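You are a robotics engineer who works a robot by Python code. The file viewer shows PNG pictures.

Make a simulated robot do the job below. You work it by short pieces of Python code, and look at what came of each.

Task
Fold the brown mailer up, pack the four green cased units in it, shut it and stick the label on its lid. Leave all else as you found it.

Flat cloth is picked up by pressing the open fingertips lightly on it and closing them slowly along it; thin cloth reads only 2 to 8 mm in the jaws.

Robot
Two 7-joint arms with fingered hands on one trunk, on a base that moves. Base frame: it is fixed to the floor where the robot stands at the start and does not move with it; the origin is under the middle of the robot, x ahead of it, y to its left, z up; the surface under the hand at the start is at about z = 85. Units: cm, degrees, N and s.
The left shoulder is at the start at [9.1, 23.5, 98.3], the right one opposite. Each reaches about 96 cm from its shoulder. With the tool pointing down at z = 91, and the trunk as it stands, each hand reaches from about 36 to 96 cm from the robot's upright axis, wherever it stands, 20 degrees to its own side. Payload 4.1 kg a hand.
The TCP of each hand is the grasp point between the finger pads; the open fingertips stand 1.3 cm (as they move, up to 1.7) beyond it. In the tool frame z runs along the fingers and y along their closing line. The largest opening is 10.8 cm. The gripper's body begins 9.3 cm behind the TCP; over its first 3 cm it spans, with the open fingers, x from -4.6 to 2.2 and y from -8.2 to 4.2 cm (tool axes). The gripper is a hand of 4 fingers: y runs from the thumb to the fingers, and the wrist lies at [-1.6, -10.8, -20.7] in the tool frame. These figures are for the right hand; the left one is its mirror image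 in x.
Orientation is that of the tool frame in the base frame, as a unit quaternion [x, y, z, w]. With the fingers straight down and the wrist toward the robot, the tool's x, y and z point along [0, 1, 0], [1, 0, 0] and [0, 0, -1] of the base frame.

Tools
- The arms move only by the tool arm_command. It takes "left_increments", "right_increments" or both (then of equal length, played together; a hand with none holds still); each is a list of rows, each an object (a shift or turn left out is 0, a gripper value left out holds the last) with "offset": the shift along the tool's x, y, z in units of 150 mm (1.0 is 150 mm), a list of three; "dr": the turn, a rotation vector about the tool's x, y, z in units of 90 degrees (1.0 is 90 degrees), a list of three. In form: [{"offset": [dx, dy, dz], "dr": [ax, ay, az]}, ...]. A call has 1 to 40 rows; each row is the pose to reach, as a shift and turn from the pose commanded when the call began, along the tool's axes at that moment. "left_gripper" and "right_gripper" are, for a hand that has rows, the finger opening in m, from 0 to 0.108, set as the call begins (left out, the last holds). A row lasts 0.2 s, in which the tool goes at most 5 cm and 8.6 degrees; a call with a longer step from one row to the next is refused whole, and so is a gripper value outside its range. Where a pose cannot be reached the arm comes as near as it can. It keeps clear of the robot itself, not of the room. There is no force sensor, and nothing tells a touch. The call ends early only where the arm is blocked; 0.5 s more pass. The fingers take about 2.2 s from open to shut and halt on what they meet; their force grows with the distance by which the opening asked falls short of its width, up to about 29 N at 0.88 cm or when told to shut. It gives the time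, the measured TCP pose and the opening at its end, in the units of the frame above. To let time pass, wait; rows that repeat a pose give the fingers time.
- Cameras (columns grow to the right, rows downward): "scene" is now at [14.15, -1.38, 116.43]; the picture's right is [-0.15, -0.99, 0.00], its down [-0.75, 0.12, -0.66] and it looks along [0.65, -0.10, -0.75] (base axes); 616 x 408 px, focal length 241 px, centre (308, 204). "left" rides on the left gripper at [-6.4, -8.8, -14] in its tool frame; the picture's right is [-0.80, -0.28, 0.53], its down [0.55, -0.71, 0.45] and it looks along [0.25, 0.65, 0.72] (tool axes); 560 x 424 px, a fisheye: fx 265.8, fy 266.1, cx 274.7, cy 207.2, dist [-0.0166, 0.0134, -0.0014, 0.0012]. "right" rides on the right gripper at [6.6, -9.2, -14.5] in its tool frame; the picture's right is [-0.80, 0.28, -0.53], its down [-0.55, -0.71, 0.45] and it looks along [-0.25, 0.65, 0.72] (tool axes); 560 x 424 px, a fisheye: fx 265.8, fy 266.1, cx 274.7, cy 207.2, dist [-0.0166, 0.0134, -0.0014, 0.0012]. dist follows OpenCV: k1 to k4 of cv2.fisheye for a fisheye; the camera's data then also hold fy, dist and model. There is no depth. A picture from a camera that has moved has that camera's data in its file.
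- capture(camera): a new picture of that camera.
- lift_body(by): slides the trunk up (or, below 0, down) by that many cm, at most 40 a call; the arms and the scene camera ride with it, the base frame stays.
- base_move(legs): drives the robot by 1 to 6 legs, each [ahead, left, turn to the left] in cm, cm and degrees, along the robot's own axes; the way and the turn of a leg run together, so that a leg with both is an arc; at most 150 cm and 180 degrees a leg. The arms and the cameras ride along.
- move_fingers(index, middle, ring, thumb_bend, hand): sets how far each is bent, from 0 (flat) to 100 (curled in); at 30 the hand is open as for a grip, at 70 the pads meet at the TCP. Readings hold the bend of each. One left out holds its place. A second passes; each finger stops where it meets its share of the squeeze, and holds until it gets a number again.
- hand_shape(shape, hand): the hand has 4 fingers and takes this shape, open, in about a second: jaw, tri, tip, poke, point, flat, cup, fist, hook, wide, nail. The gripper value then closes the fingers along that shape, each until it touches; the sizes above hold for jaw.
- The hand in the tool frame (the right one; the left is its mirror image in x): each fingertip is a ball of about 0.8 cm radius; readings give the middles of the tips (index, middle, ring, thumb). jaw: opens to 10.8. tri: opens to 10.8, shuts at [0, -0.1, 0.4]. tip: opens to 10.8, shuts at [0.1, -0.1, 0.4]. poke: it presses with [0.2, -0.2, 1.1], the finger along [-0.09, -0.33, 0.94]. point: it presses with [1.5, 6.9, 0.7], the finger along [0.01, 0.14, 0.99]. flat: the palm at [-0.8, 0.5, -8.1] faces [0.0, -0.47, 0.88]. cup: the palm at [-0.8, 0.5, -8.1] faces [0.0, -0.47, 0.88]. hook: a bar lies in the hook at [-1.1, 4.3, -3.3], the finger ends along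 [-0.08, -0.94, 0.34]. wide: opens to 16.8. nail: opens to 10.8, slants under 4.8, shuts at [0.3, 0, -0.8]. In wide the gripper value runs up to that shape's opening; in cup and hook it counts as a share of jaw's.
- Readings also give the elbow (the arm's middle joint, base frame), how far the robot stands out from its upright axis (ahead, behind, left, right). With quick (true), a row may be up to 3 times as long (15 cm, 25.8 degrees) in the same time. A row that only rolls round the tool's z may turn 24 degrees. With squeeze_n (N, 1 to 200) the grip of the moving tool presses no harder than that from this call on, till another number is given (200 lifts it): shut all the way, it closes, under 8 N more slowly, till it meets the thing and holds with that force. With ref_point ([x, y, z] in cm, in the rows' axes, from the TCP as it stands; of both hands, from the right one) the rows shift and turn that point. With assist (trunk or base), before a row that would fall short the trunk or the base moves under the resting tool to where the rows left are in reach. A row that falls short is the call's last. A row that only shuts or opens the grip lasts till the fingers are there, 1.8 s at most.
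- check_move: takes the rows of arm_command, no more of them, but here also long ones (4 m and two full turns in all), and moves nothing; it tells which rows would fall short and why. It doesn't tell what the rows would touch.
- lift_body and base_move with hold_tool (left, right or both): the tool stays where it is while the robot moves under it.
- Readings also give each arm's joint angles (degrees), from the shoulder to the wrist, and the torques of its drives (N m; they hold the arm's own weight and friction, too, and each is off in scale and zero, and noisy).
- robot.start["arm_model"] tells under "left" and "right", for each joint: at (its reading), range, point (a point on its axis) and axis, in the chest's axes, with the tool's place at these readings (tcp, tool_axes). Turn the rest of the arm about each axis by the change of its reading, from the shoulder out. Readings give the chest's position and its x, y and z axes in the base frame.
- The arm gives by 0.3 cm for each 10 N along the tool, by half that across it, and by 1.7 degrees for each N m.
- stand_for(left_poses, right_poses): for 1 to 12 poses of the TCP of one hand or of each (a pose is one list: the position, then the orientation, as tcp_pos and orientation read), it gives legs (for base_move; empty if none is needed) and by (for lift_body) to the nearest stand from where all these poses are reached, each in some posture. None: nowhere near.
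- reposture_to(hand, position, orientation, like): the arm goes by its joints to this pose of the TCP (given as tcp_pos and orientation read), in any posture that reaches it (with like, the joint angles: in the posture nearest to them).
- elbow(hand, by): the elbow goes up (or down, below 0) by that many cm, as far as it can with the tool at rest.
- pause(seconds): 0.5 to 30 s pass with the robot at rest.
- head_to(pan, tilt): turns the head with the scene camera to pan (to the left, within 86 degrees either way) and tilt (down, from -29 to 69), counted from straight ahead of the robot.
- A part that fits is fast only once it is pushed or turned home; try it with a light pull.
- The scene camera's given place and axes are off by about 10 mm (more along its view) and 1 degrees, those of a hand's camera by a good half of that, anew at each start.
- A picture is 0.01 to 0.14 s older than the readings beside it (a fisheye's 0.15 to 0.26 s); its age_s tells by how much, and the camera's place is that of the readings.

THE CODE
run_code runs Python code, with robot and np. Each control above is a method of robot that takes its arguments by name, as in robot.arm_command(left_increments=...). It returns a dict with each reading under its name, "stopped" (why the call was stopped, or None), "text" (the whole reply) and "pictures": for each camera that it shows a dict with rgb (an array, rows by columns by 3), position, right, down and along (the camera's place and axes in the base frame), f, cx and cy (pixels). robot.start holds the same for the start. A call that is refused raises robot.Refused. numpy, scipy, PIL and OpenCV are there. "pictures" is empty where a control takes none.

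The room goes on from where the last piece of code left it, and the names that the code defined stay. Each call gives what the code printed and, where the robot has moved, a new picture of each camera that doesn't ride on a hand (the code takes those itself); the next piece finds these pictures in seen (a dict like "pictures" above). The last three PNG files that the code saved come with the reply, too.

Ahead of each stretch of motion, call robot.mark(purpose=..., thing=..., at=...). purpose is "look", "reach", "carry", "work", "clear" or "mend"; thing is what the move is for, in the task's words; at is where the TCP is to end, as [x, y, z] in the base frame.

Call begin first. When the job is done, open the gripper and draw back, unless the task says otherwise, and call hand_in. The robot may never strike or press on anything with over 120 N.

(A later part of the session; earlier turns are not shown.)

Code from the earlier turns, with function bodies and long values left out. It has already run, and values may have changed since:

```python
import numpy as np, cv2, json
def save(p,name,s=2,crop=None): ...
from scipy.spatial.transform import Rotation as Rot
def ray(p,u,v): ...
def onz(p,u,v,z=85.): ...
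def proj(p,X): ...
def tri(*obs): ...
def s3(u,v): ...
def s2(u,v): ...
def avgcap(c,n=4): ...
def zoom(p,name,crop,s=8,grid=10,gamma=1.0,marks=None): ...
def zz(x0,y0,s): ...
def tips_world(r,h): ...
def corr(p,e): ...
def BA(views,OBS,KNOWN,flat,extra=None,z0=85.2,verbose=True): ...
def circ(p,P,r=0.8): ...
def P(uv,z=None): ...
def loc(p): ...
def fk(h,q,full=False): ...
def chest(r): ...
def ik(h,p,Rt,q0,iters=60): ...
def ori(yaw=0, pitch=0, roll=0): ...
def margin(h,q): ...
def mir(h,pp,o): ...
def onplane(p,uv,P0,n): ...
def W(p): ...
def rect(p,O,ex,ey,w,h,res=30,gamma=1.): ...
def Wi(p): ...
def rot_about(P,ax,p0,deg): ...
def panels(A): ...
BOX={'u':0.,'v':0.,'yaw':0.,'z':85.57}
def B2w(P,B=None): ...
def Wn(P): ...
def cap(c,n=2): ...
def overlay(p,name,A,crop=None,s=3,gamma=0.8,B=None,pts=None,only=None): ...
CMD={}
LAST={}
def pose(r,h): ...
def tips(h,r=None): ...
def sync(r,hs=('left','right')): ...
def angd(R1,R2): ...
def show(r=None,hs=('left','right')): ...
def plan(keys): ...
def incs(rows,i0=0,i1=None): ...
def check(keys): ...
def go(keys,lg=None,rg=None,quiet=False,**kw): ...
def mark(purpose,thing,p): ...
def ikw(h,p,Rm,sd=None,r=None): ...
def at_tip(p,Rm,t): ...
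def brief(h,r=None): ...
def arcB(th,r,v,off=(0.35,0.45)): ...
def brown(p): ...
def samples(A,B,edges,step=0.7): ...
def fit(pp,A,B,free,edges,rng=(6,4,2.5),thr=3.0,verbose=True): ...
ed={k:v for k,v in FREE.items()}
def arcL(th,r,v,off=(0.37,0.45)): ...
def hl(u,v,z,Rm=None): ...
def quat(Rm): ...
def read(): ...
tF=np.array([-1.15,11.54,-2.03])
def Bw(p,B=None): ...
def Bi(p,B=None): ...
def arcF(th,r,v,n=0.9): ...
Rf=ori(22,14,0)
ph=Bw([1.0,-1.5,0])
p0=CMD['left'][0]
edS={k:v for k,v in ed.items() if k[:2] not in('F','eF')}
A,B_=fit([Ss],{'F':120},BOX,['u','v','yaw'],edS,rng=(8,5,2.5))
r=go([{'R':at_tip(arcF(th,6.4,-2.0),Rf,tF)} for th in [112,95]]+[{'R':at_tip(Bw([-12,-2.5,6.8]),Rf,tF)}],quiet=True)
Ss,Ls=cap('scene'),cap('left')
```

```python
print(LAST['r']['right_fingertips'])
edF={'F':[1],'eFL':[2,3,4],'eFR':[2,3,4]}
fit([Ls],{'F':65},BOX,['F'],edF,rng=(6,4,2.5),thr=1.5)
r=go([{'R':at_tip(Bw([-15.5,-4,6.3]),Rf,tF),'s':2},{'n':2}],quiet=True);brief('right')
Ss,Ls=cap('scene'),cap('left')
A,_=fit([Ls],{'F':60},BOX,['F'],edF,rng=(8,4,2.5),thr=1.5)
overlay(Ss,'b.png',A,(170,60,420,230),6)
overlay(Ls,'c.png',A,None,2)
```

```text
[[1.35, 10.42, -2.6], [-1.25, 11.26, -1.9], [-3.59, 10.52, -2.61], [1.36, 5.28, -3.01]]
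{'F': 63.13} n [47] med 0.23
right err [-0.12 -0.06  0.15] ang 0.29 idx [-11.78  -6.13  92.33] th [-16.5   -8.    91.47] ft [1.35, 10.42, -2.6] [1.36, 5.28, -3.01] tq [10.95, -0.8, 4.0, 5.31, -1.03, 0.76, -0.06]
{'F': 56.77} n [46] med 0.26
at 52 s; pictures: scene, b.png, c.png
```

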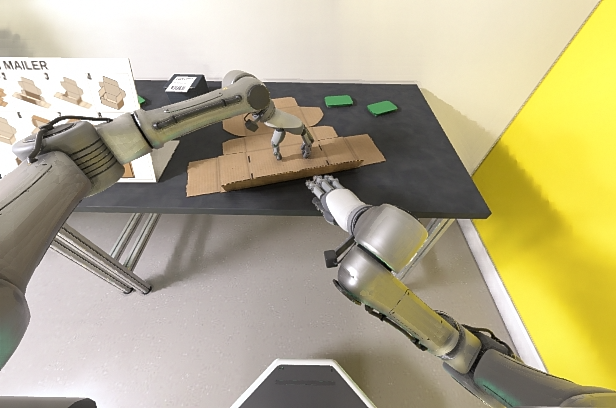

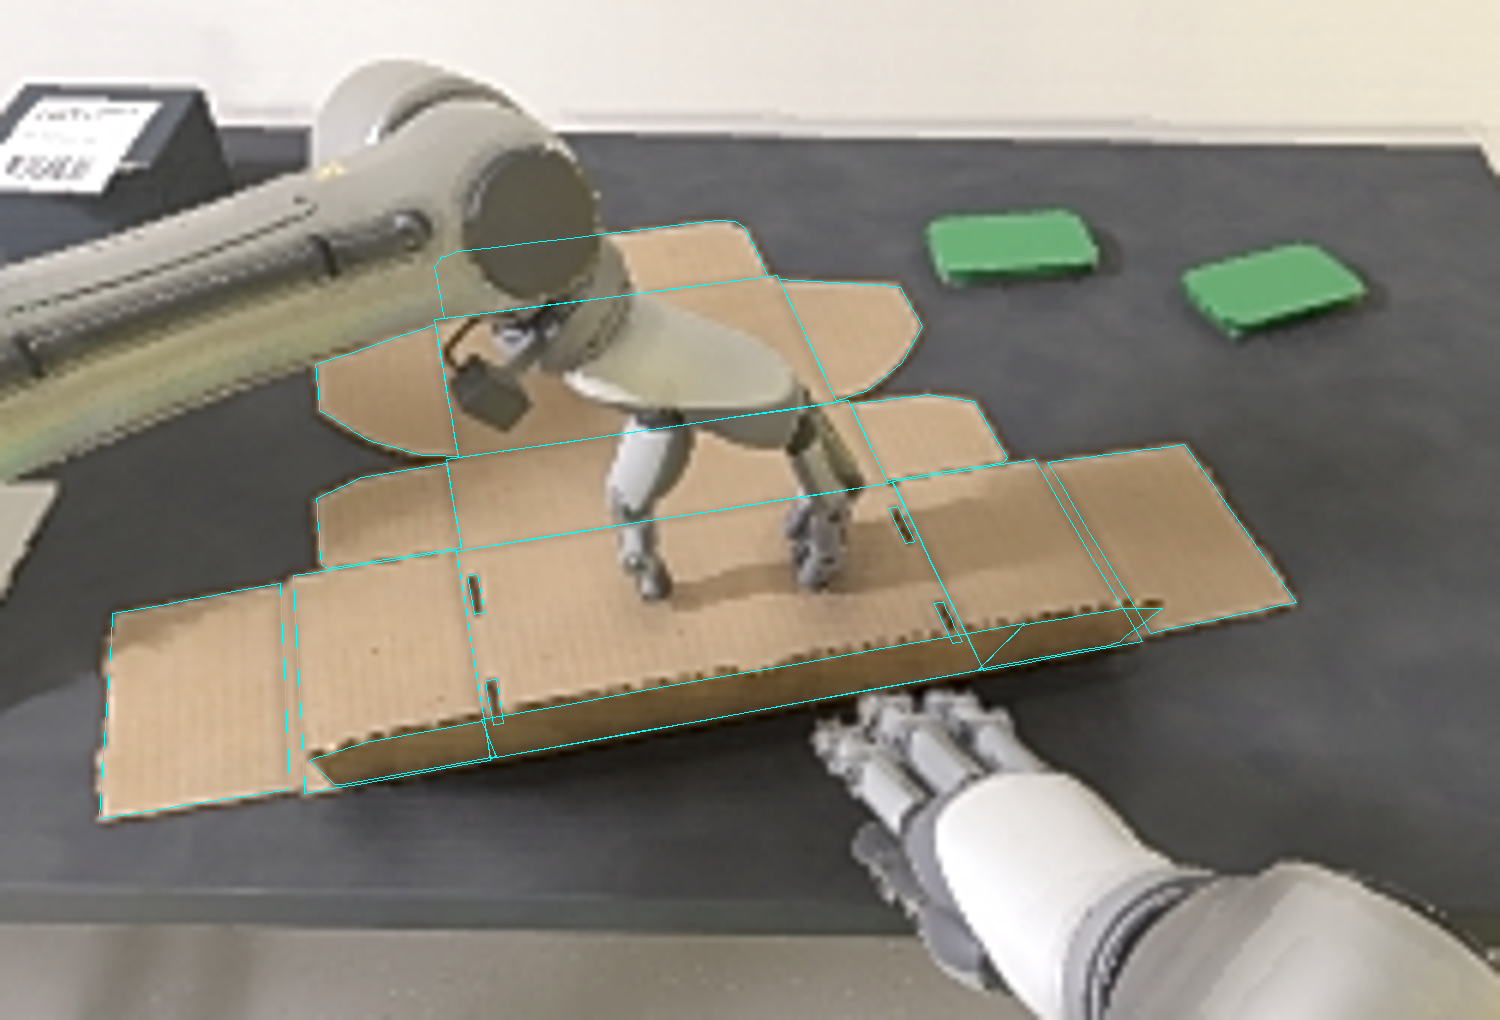

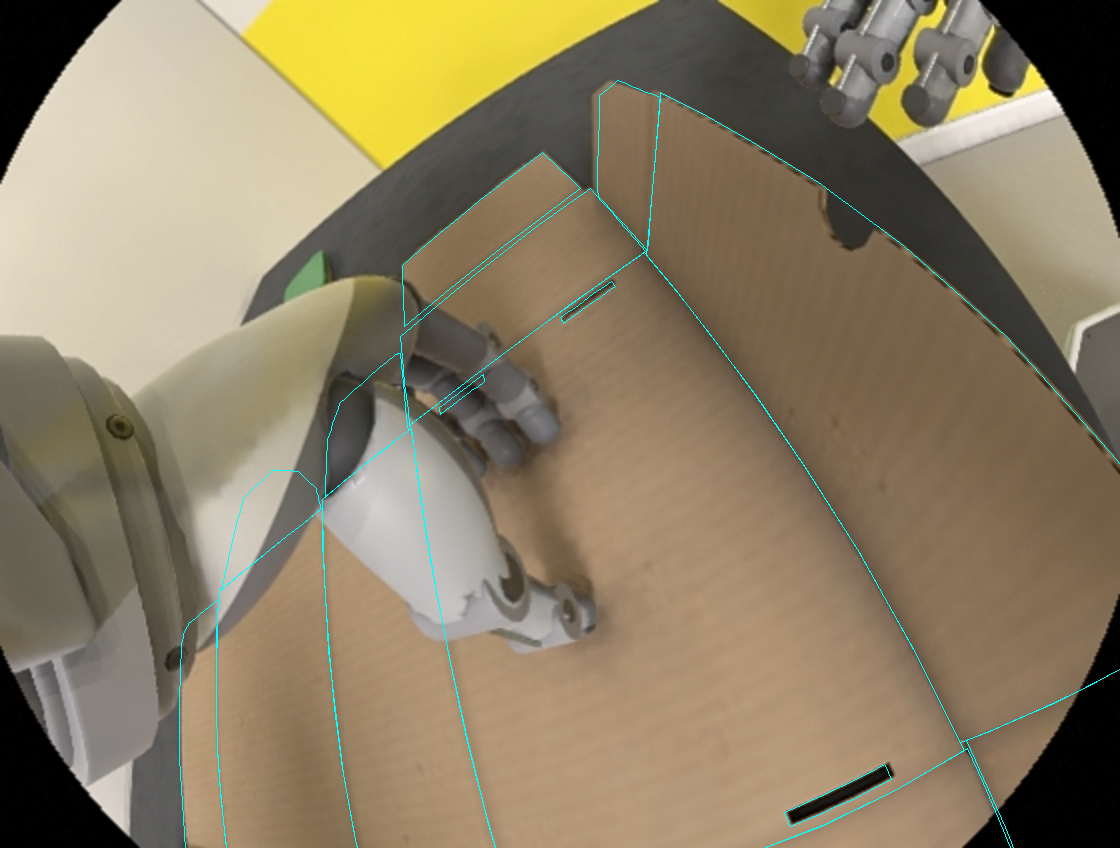

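```python
ph=Bw([4.3,-1.5,0]);p0=CMD['left'][0]
mark('work','brown mailer: front wall',at_tip(arcF(168,6.2,-2),ori(20,2),tF)[0])
keys=[{'L':(p0+[0.2,0,1.8],None),'R':at_tip(Bw([-13.5,-2.5,5.2]),Rf,tF)},{'L':hl(ph[0],ph[1],86.9),'s':2},{'L':hl(ph[0],ph[1],85.25),'R':at_tip(arcF(56,6.4,-2),Rf,tF),'s':0.8}]
keys+=[{'R':at_tip(arcF(th,6.2,-2.0),ori(22,pt),tF)} for th,pt in [(70,14),(85,14),(100,14),(114,13),(127,11),(139,9),(150,7),(160,5),(168,4),(174,4)]]
c=check(keys)
if 'every row' in c['text']:
    r=go(keys,quiet=True);brief('right');brief('left');print(r['right_fingertips'])
    r=robot.pause(seconds=3);LAST['r']=r;brief('right');print(r['right_fingertips'])
    Ss,Ls=cap('scene',1),cap('left',1)
    overlay(Ls,'a.png',{'F':165},None,2)
    A,B_=fit([Ss],{'F':165},BOX,['u','v','yaw'],edS,rng=(8,5,2.5))
    overlay(Ss,'b.png',{'F':165},(170,60,420,230),6,B=B_)
```

```text
16 rows: every row is in reach
left fingertips at the last pose, as now bent (base frame): [[47.8, -9.1, 85.7], [49.7, -8.8, 85.7], [51.4, -8.6, 86.1], [48.1, -1.2, 85.8]]
right fingertips at the last pose, as now bent (base frame): [[40.7, -4.4, 87.5], [42.2, -6.5, 87.1], [41.9, -9.0, 87.5], [35.7, -5.5, 87.6]]
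right err [-0.23  0.03  0.68] ang 2.85 idx [ 0.71 -0.36 88.63] th [-4.07 -2.27 88.42] ft [1.35, 10.42, -2.6] [1.36, 5.28, -3.01] tq [13.93, 0.99, 5.03, 0.3, -0.01, -0.28, -0.01]
left err [0.08 0.07 0.96] ang 0.58 idx [ 9.09 -4.08 86.24] th [ 8.15  4.02 86.25] ft [-0.9, 3.98, 0.37] [0.42, -4.07, 0.32] tq [20.66, 5.8, 4.87, 1.48, -0.32, -0.52, -0.08]
[[1.35, 10.42, -2.6], [-1.08, 12.15, -3.22], [-3.47, 10.61, -2.55], [1.36, 5.28, -3.01]]
right err [0.07 0.18 1.19] ang 4.14 idx [ 0.92 -0.22 89.36] th [-3.86 -2.14 89.04] ft [1.35, 10.42, -2.6] [1.36, 5.28, -3.01] tq [7.58, 2.92, 2.04, -2.49, 1.84, -2.64, -0.05]
[[1.35, 10.42, -2.6], [-1.19, 11.65, -2.32], [-3.5, 10.15, -2.19], [1.36, 5.28, -3.01]]
{'u': 5.3, 'v': 0.58, 'yaw': 15.28} n [183] med 0.43
at 59 s; pictures: scene, a.png, b.png
```

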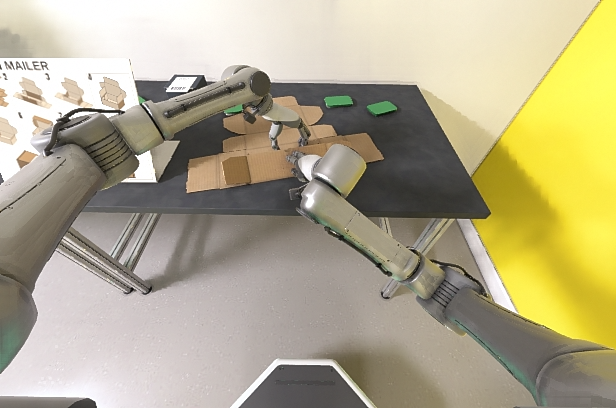

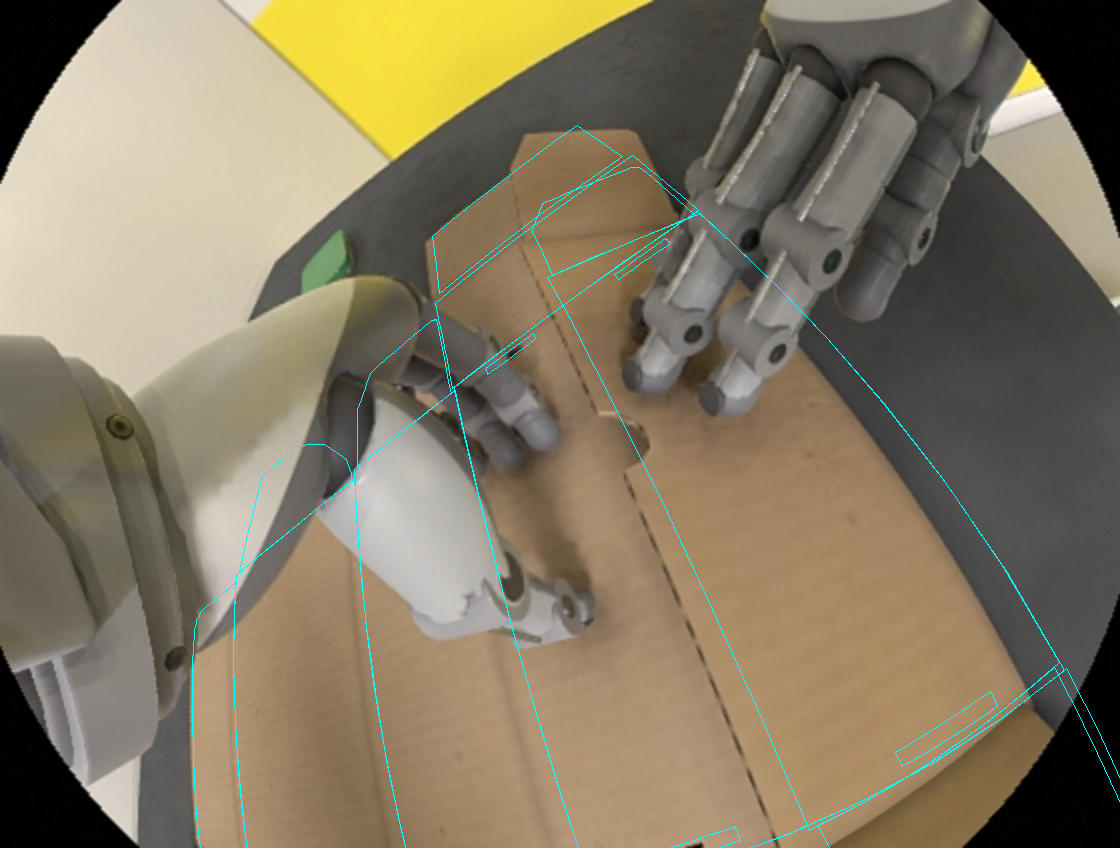

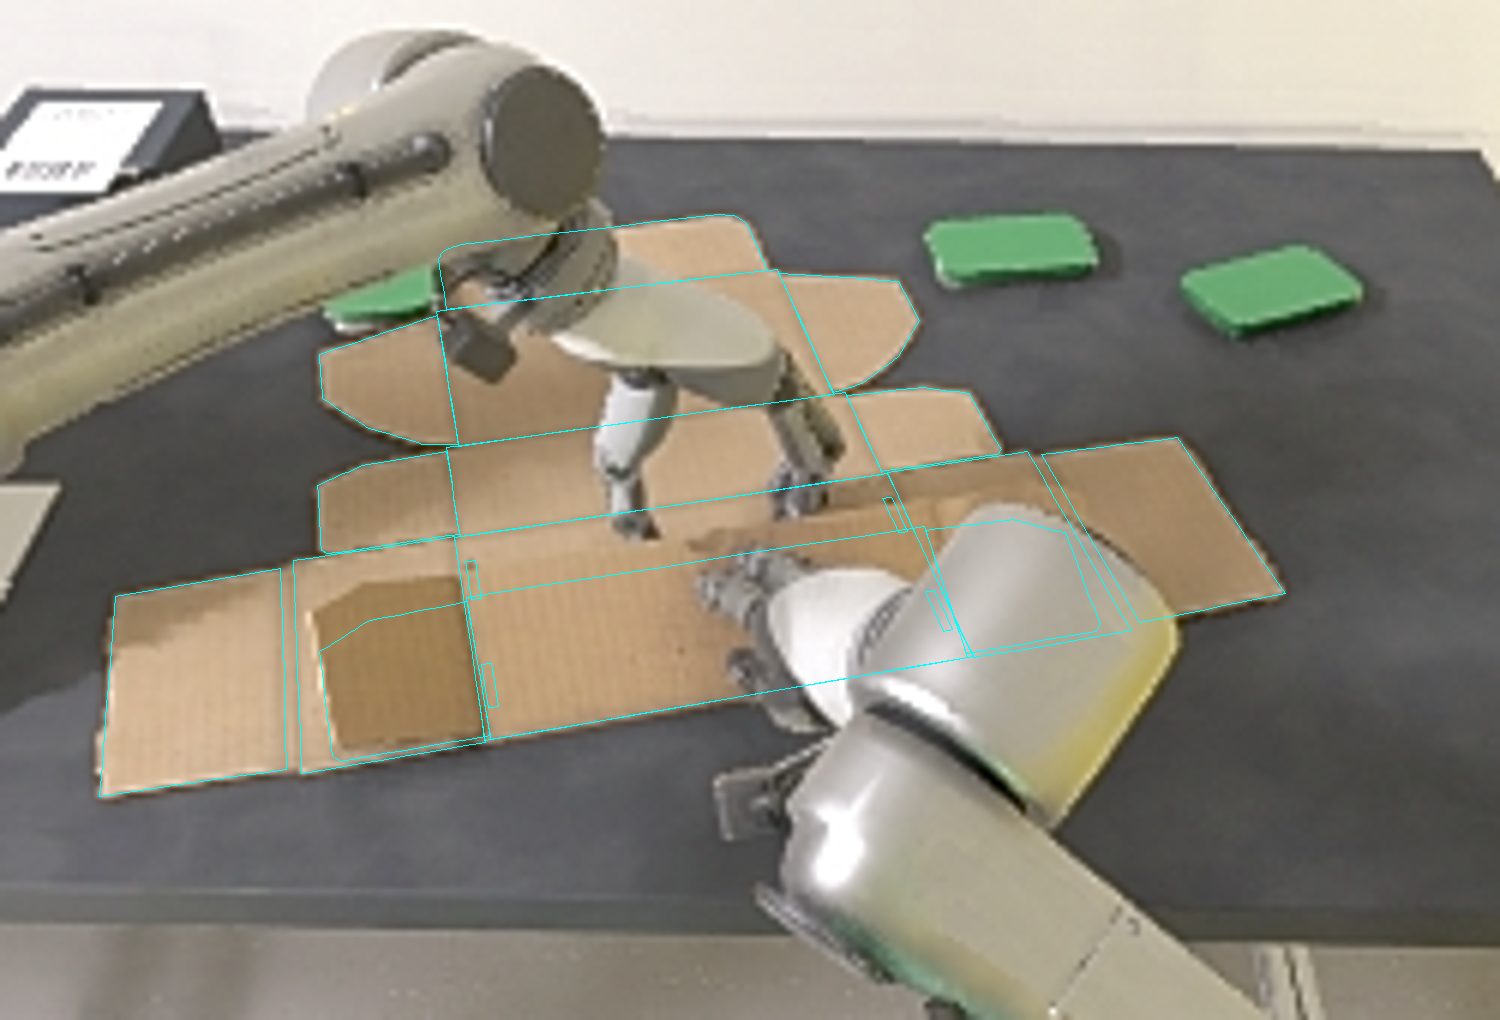

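```python
BOX.update(B_)
A,_=fit([Ls],{'F':150,'eFL':-20,'eFR':-20},BOX,['F','eFL','eFR'],edF,rng=(8,4,2.5),thr=1.0)
mark('clear','brown mailer: front wall',at_tip(Bw([-14,-4,7]),Rf,tF)[0])
keys=[{'R':at_tip(arcF(th,6.2,-2.2),ori(22,pt),tF)} for th,pt in [(145,6),(128,9),(110,12),(92,14),(75,14)]]+[{'R':at_tip(Bw([-13.5,-4,6.5]),Rf,tF),'s':2},{'n':2}]
r=go(keys,quiet=True);brief('right');brief('left')
Ss,Ls=cap('scene'),cap('left')
A,B_=fit([Ss],{'F':75},BOX,['u','v','yaw'],edS,rng=(8,5,2.5));BOX.update(B_)
A,_=fit([Ls,Ss],{'F':72},BOX,['F','eFL','eFR'],edF,rng=(12,8,4,2.5),thr=1.5)
overlay(Ss,'b.png',A,(170,60,420,230),6)
overlay(Ls,'c.png',A,None,2)
```

```text
{'F': 146.43, 'eFL': -20.0, 'eFR': -25.66} n [49] med 0.24
right err [-0.12  0.29  0.06] ang 0.42 idx [-8.89 -4.71 92.48] th [-13.61  -6.6   91.6 ] ft [1.35, 10.42, -2.6] [1.36, 5.28, -3.01] tq [12.08, 0.67, 5.05, 5.47, -1.12, 0.8, -0.09]
left err [0.06 0.08 0.92] ang 0.36 idx [ 9.08 -3.68 86.16] th [ 8.22  3.63 86.35] ft [-0.77, 3.6, 0.41] [0.4, -3.66, 0.18] tq [20.44, 6.55, 6.13, 1.26, -0.87, 0.18, -0.16]
{'u': 5.31, 'v': 0.6, 'yaw': 15.29} n [185] med 0.47
{'F': 80.51, 'eFL': -14.71, 'eFR': -8.66} n [46, 64] med 0.26
at 61 s; pictures: scene, b.png, c.png
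```

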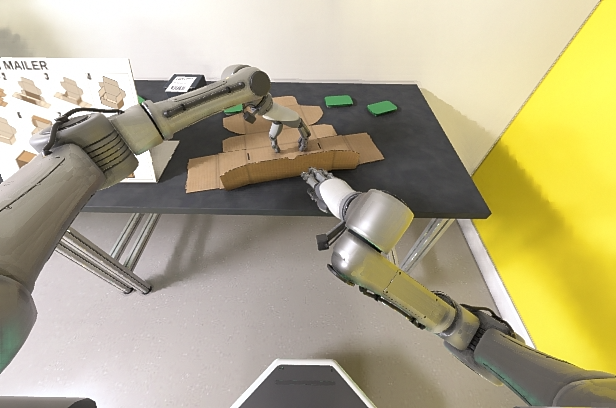

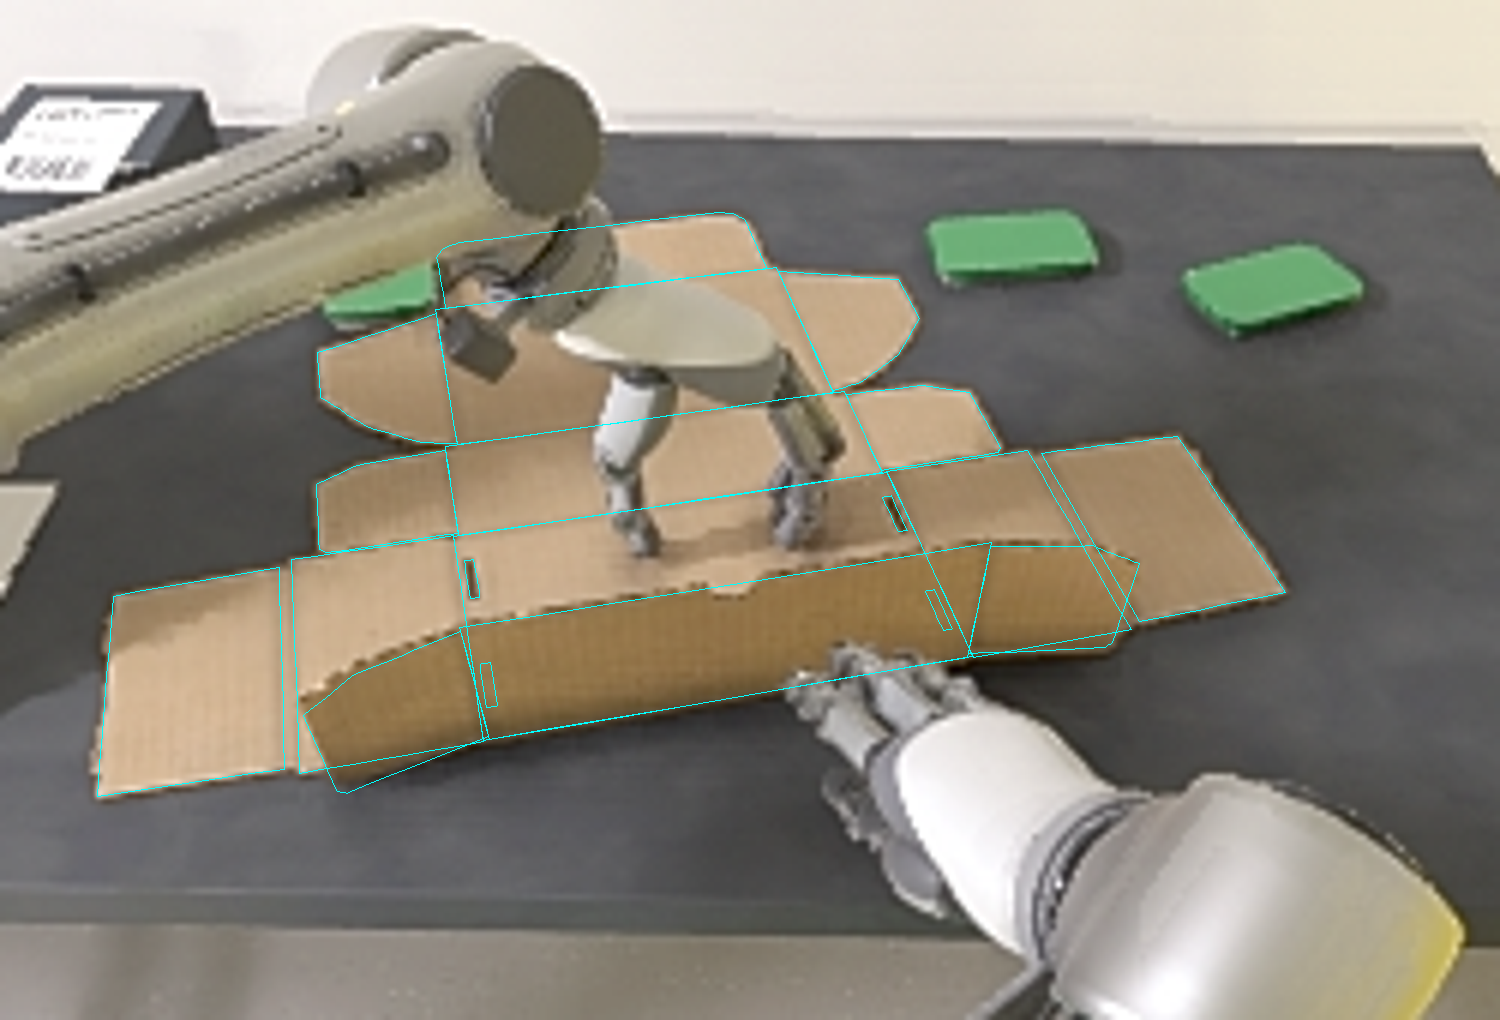

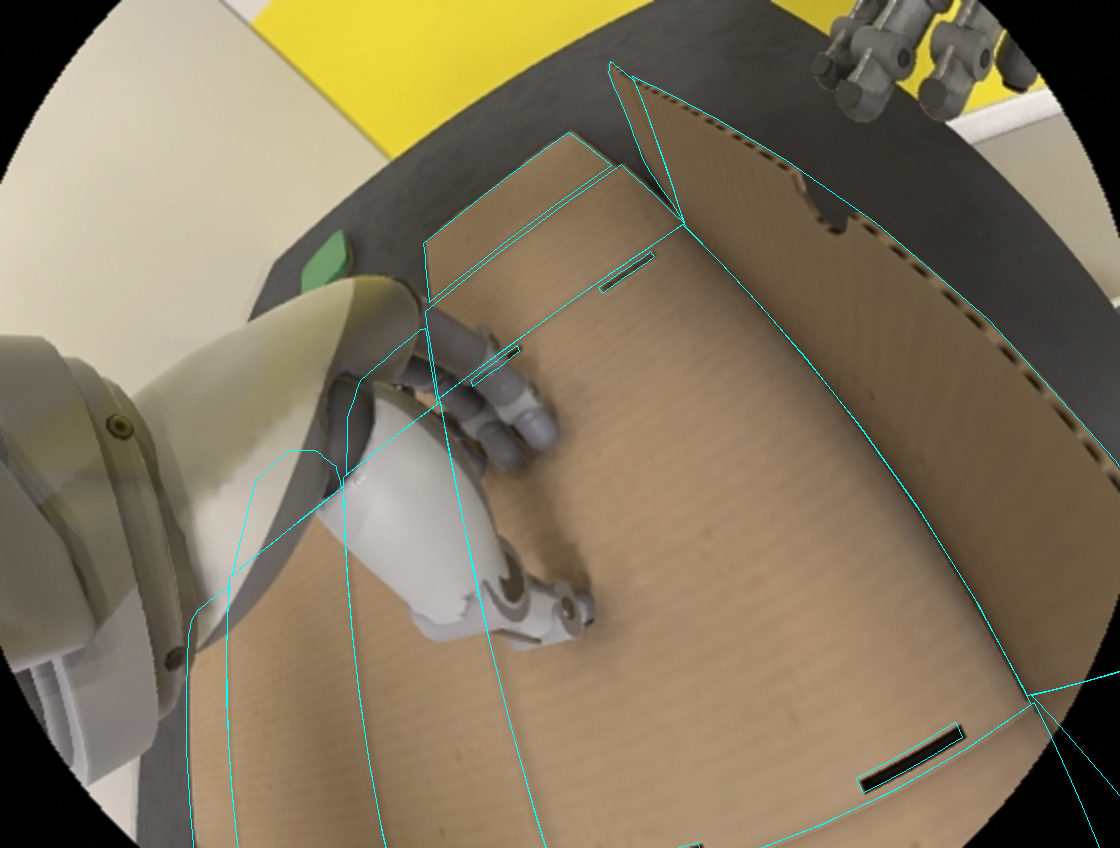

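```python
ANG={'F':81,'eFL':-13,'eFR':-9}
def oriB(yaw=0,pitch=0,roll=0,B=None): return ori(yaw+(B or BOX)['yaw'],pitch,roll)
def wallF(th,r,v,n=0.1):
    t=np.radians(th);return np.array([-7.75-r*np.cos(t)-n*np.sin(t),v,-0.1+r*np.sin(t)-n*np.cos(t)])
RP=oriB(0,8);tP=np.array([0,0,0.4])
pin=wallF(81,5.8,-3.0)
B2=dict(BOX,u=-5,v=-4,yaw=-13)
RIn=oriB(100,4,0,B2);tI=np.array([1.35,10.42,-2.6])
p0=CMD['left'][0]
mark('reach','brown mailer: front wall',Bw(pin))
keys=[{'L':(p0+[-1,0,5],None),'R':at_tip([-9,-16,96],ori(35,12),tF),'s':3.5},
      {'L':at_tip(Bw(pin+[4,0,6.5]),oriB(-55,4),tP),'R':at_tip([-3,-27,101],ori(60,8),tF)},
      {'L':at_tip(Bw(pin+[-0.8,0,5.5]),RP,tP),'R':at_tip(Bw([16,-23,14],B2),RIn,tI)}]
c=check(keys)
for h,p,Rm in [('left',)+at_tip(Bw(pin,B2)+[0,0,10],oriB(0,8,0,B2),tP),('right',)+at_tip(Bw([13.8,-9.8,1],B2),RIn,tI),('right',)+at_tip(Bw([3,-9.8,5],B2),oriB(100,-20,0,B2),tI),('left',)+hl(*Bw([-3,-6,0],B2)[:2],85,oriB(-90,3,20,B2))]:
    q,e1,e2,pj=ikw(h,p,Rm);print(h,q.round(),round(e1,1),round(e2,1),'elb',pj[3].round(),'wr',pj[5].round())
```

```text
16 rows: every row is in reach
left fingertips at the last pose, as now bent (base frame): [[39.4, -8.5, 97.6], [39.4, -6.8, 97.6], [39.2, -5.0, 98.1], [32.0, -8.2, 96.8]]
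right fingertips at the last pose, as now bent (base frame): [[40.7, -34.4, 99.6], [43.3, -33.7, 99.2], [45.4, -35.5, 99.2], [39.6, -39.4, 99.6]]
left [ 89.  48. -85. 141.  43. -86. 104.] 0.0 0.0 elb [-23.  33. 124.] wr [-27.  -0. 121.]
right [ 59.  39. -43.  63. 100. -76. -64.] 0.0 0.0 elb [-25. -47. 105.] wr [  8. -39. 103.]
right [ 73.  55. -68. 102.  96. -73. -27.] 0.0 0.0 elb [-27. -52. 117.] wr [ -2. -28. 115.]
left [ 56.  39. -63. 115.  67. -51. -28.] 0.0 0.0 elb [-27.  35. 103.] wr [-12.   4. 105.]
at 61 s; pictures: scene
```

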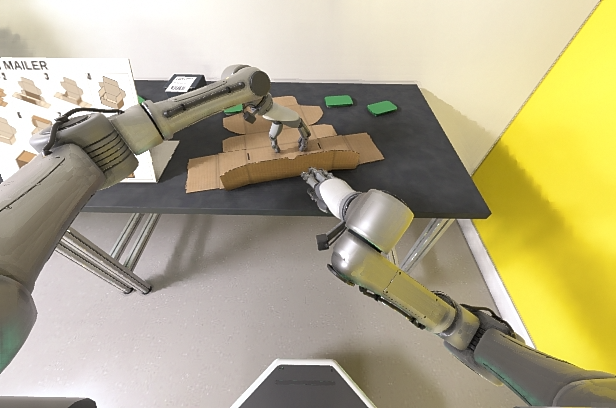

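```python
r=go(keys,quiet=True)
r=robot.hand_shape(shape='tri',hand='left');LAST['r']=r
r=go([{'L':at_tip(Bw(pin+[-0.3,0,2]),RP,tP),'s':1.2},{'L':at_tip(Bw(pin),RP,tP),'s':1.0}],lg=4.0)
print(r['left_fingertips'],Bi(tips('left')))
Ss,Ls,Rs=cap('scene'),cap('left'),cap('right')
overlay(Ss,'a.png',ANG,(170,30,470,230),5)
overlay(Ls,'b.png',ANG,None,2)
overlay(Rs,'c.png',ANG,None,2)
```

```text
t 70.2 stopped None
left tri p [-2.63 -4.61 92.06] err [-0.24  0.01  0.48] ang 0.1 gap 3.71 bend [55.0, 55.0, 95.0, 56.0]
   tips [[0.28, -4.81, 92.09], [-0.24, -2.96, 91.99], [-4.78, -2.43, 97.91], [-5.36, -5.12, 91.38]] 
   q [69.7, 31.1, -75.0, 113.9, 30.4, -103.7, 105.2] tq [21.97, 5.83, 9.89, 1.71, -1.65, -0.32, -0.03] elbow [-21.  27. 108.]
[[-0.96, 2.74, 0.36], [0.96, 2.71, 0.46], [2.67, -0.65, -6.0], [0.23, -2.83, 0.28]] [[ -6.28  -3.89   6.52]
 [ -6.29  -1.97   6.42]
 [-10.53  -0.26  12.34]
 [-11.8   -2.7    5.81]]
at 70 s; pictures: scene, a.png, b.png, c.png
```

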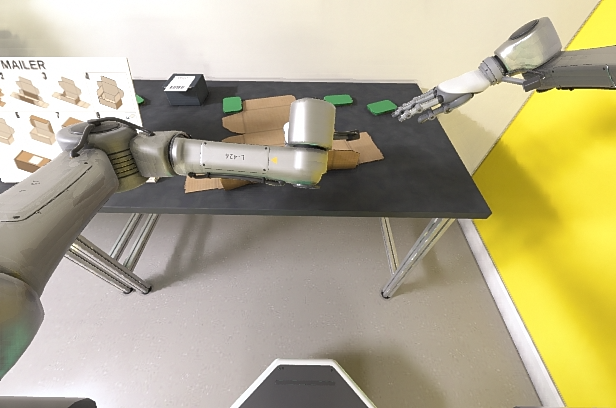

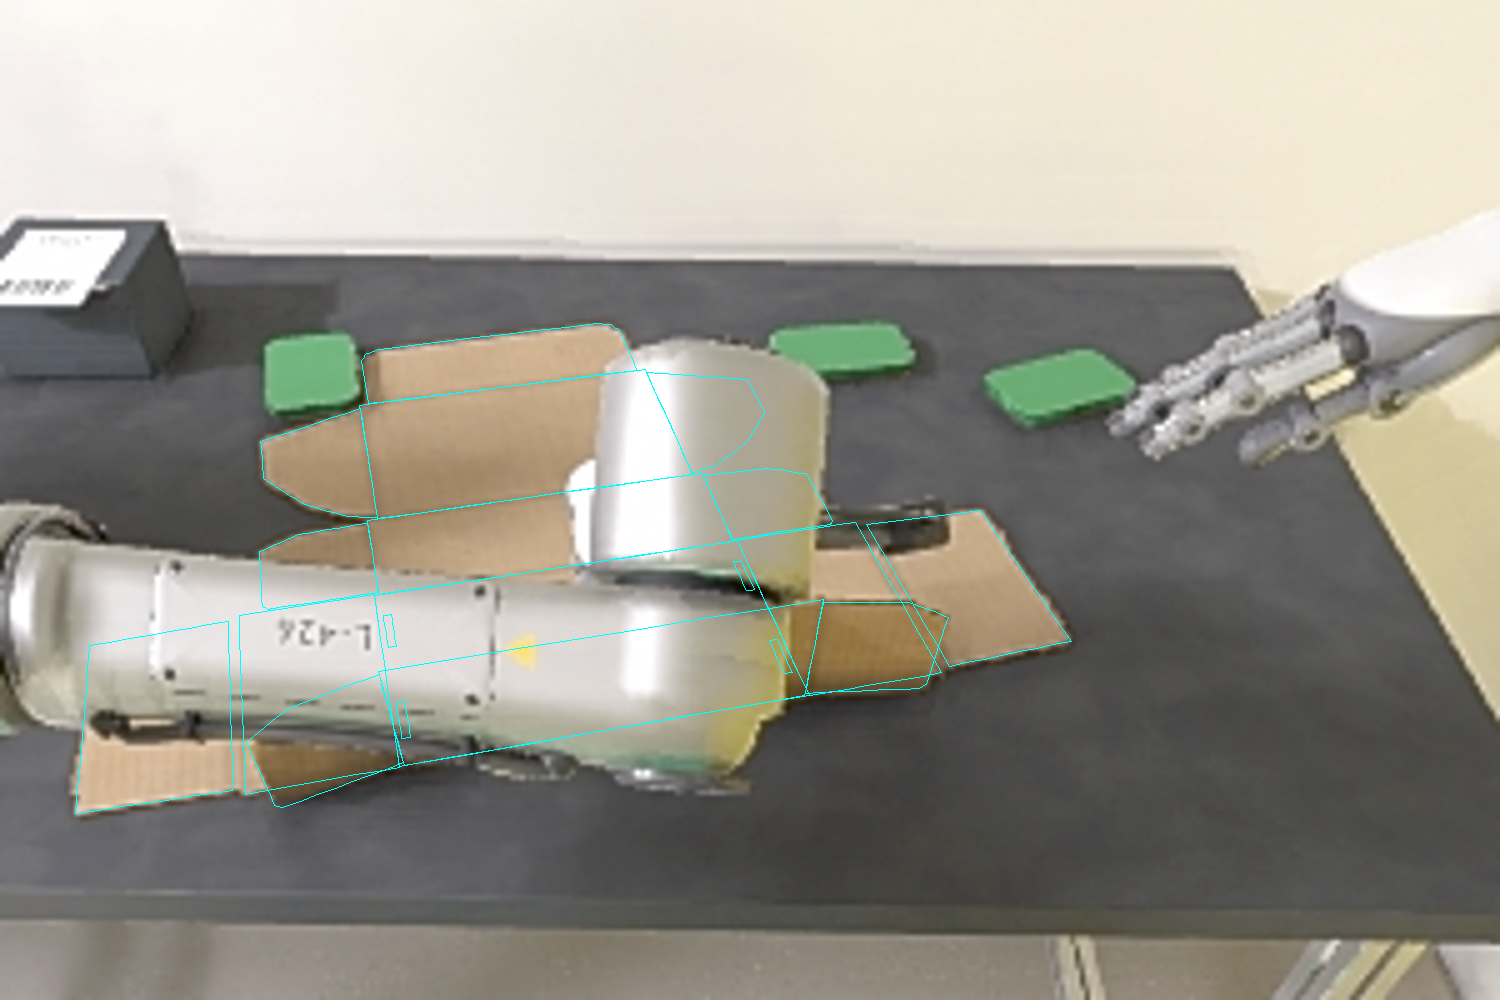

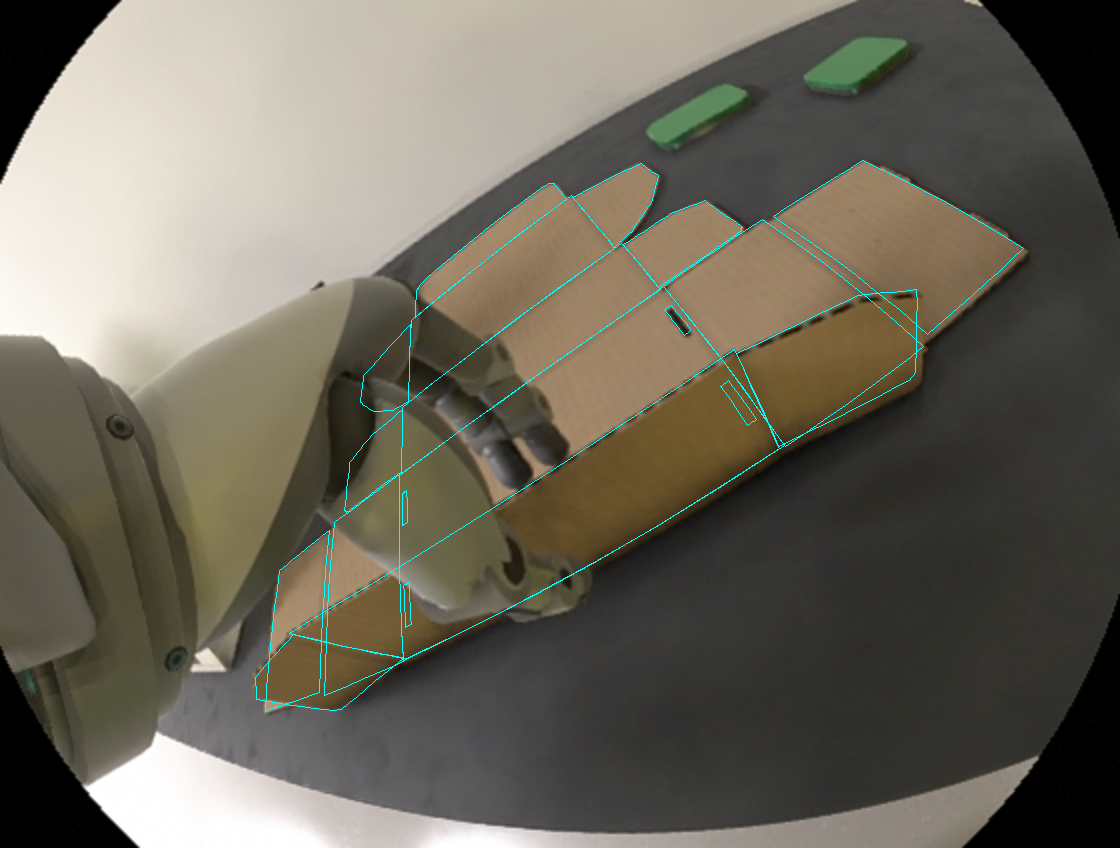

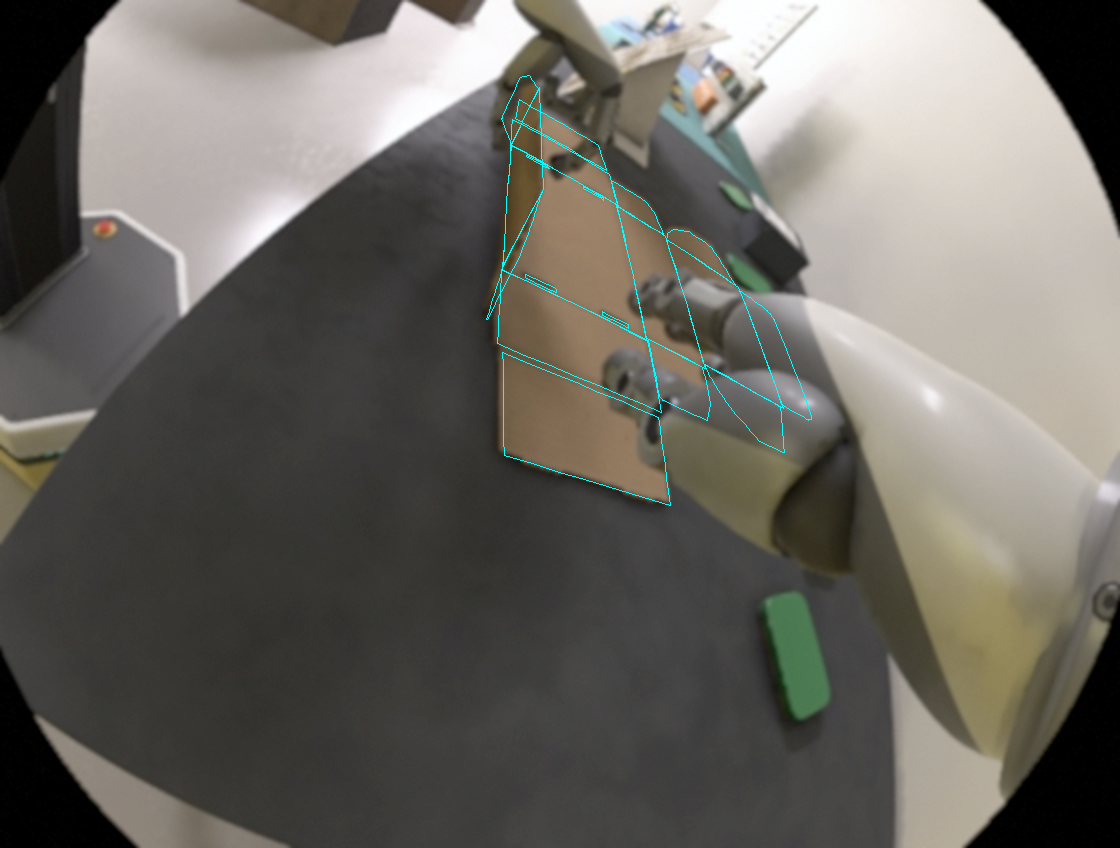

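```python
mark('carry','brown mailer',Bw(pin,B2)+[1,0,10])
r=go([{'L':CMD['left']}],lg=0,squeeze_n=20);print(r['left_fingertips'])
B1=dict(BOX,u=-2.5,v=-1.5,yaw=10)
keys=[{'L':at_tip(Bw(pin)+[-0.5,0,1.0],RP,tP)},{'L':at_tip(Bw(pin,B1)+[0,0,4],oriB(0,3,0,B1),tP),'s':2},{'L':at_tip(Bw(pin+[1.3,0,10],B2),oriB(0,-5,0,B2),tP),'s':2,'a':4}]
c=check(keys)
if 'every row' in c['text']:
    r=go(keys);print(r['left_fingertips'])
    Ss,Ls,Rs=cap('scene'),cap('left'),cap('right')
    overlay(Ss,'a.png',{},(170,30,470,260),5,B=B2)
    overlay(Ls,'b.png',None,None,2)
    overlay(Rs,'c.png',{},None,2,B=B2)
```

```text
t 72.1 stopped None
left tri p [-2.62 -4.61 92.04] err [-0.23  0.01  0.46] ang 0.1 gap 0.0 bend [70.0, 70.0, 96.0, 70.0]
   tips [[-1.68, -5.42, 91.72], [-2.11, -3.39, 91.74], [-4.86, -2.35, 98.08], [-3.24, -4.89, 91.65]] 
   q [69.7, 31.1, -75.0, 113.9, 30.4, -103.7, 105.2] tq [21.95, 5.51, 10.18, 2.38, -1.71, -0.24, 0.06] elbow [-21.  27. 108.]
[[-1.03, 0.64, 0.42], [1.04, 0.77, 0.41], [2.76, -0.7, -6.2], [-0.11, -0.72, 0.29]]
13 rows: every row is in reach
left fingertips at the last pose, as now bent (base frame): [[26.2, -8.4, 101.5], [27.0, -6.5, 101.5], [26.8, -4.6, 108.2], [25.3, -7.0, 101.8]]
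t 75.4 stopped None
left tri p [-13.06  -5.26 101.95] err [-0.15 -0.    0.37] ang 0.1 gap 0.0 bend [70.0, 71.0, 100.0, 71.0]
   tips [[-12.64, -6.51, 101.53], [-12.24, -4.41, 101.52], [-12.35, -2.66, 109.02], [-13.8, -5.2, 101.72]] 
   q [84.8, 45.3, -71.7, 132.9, 60.8, -89.2, 92.4] tq [20.83, 5.82, 9.84, -0.62, -1.52, -0.06, 0.04] elbow [-22.  33. 121.]
[[-1.13, 0.72, 0.36], [1.01, 0.64, 0.38], [2.69, -0.49, -7.05], [-0.11, -0.72, 0.29]]
at 75 s; pictures: scene, a.png, b.png, c.png
```

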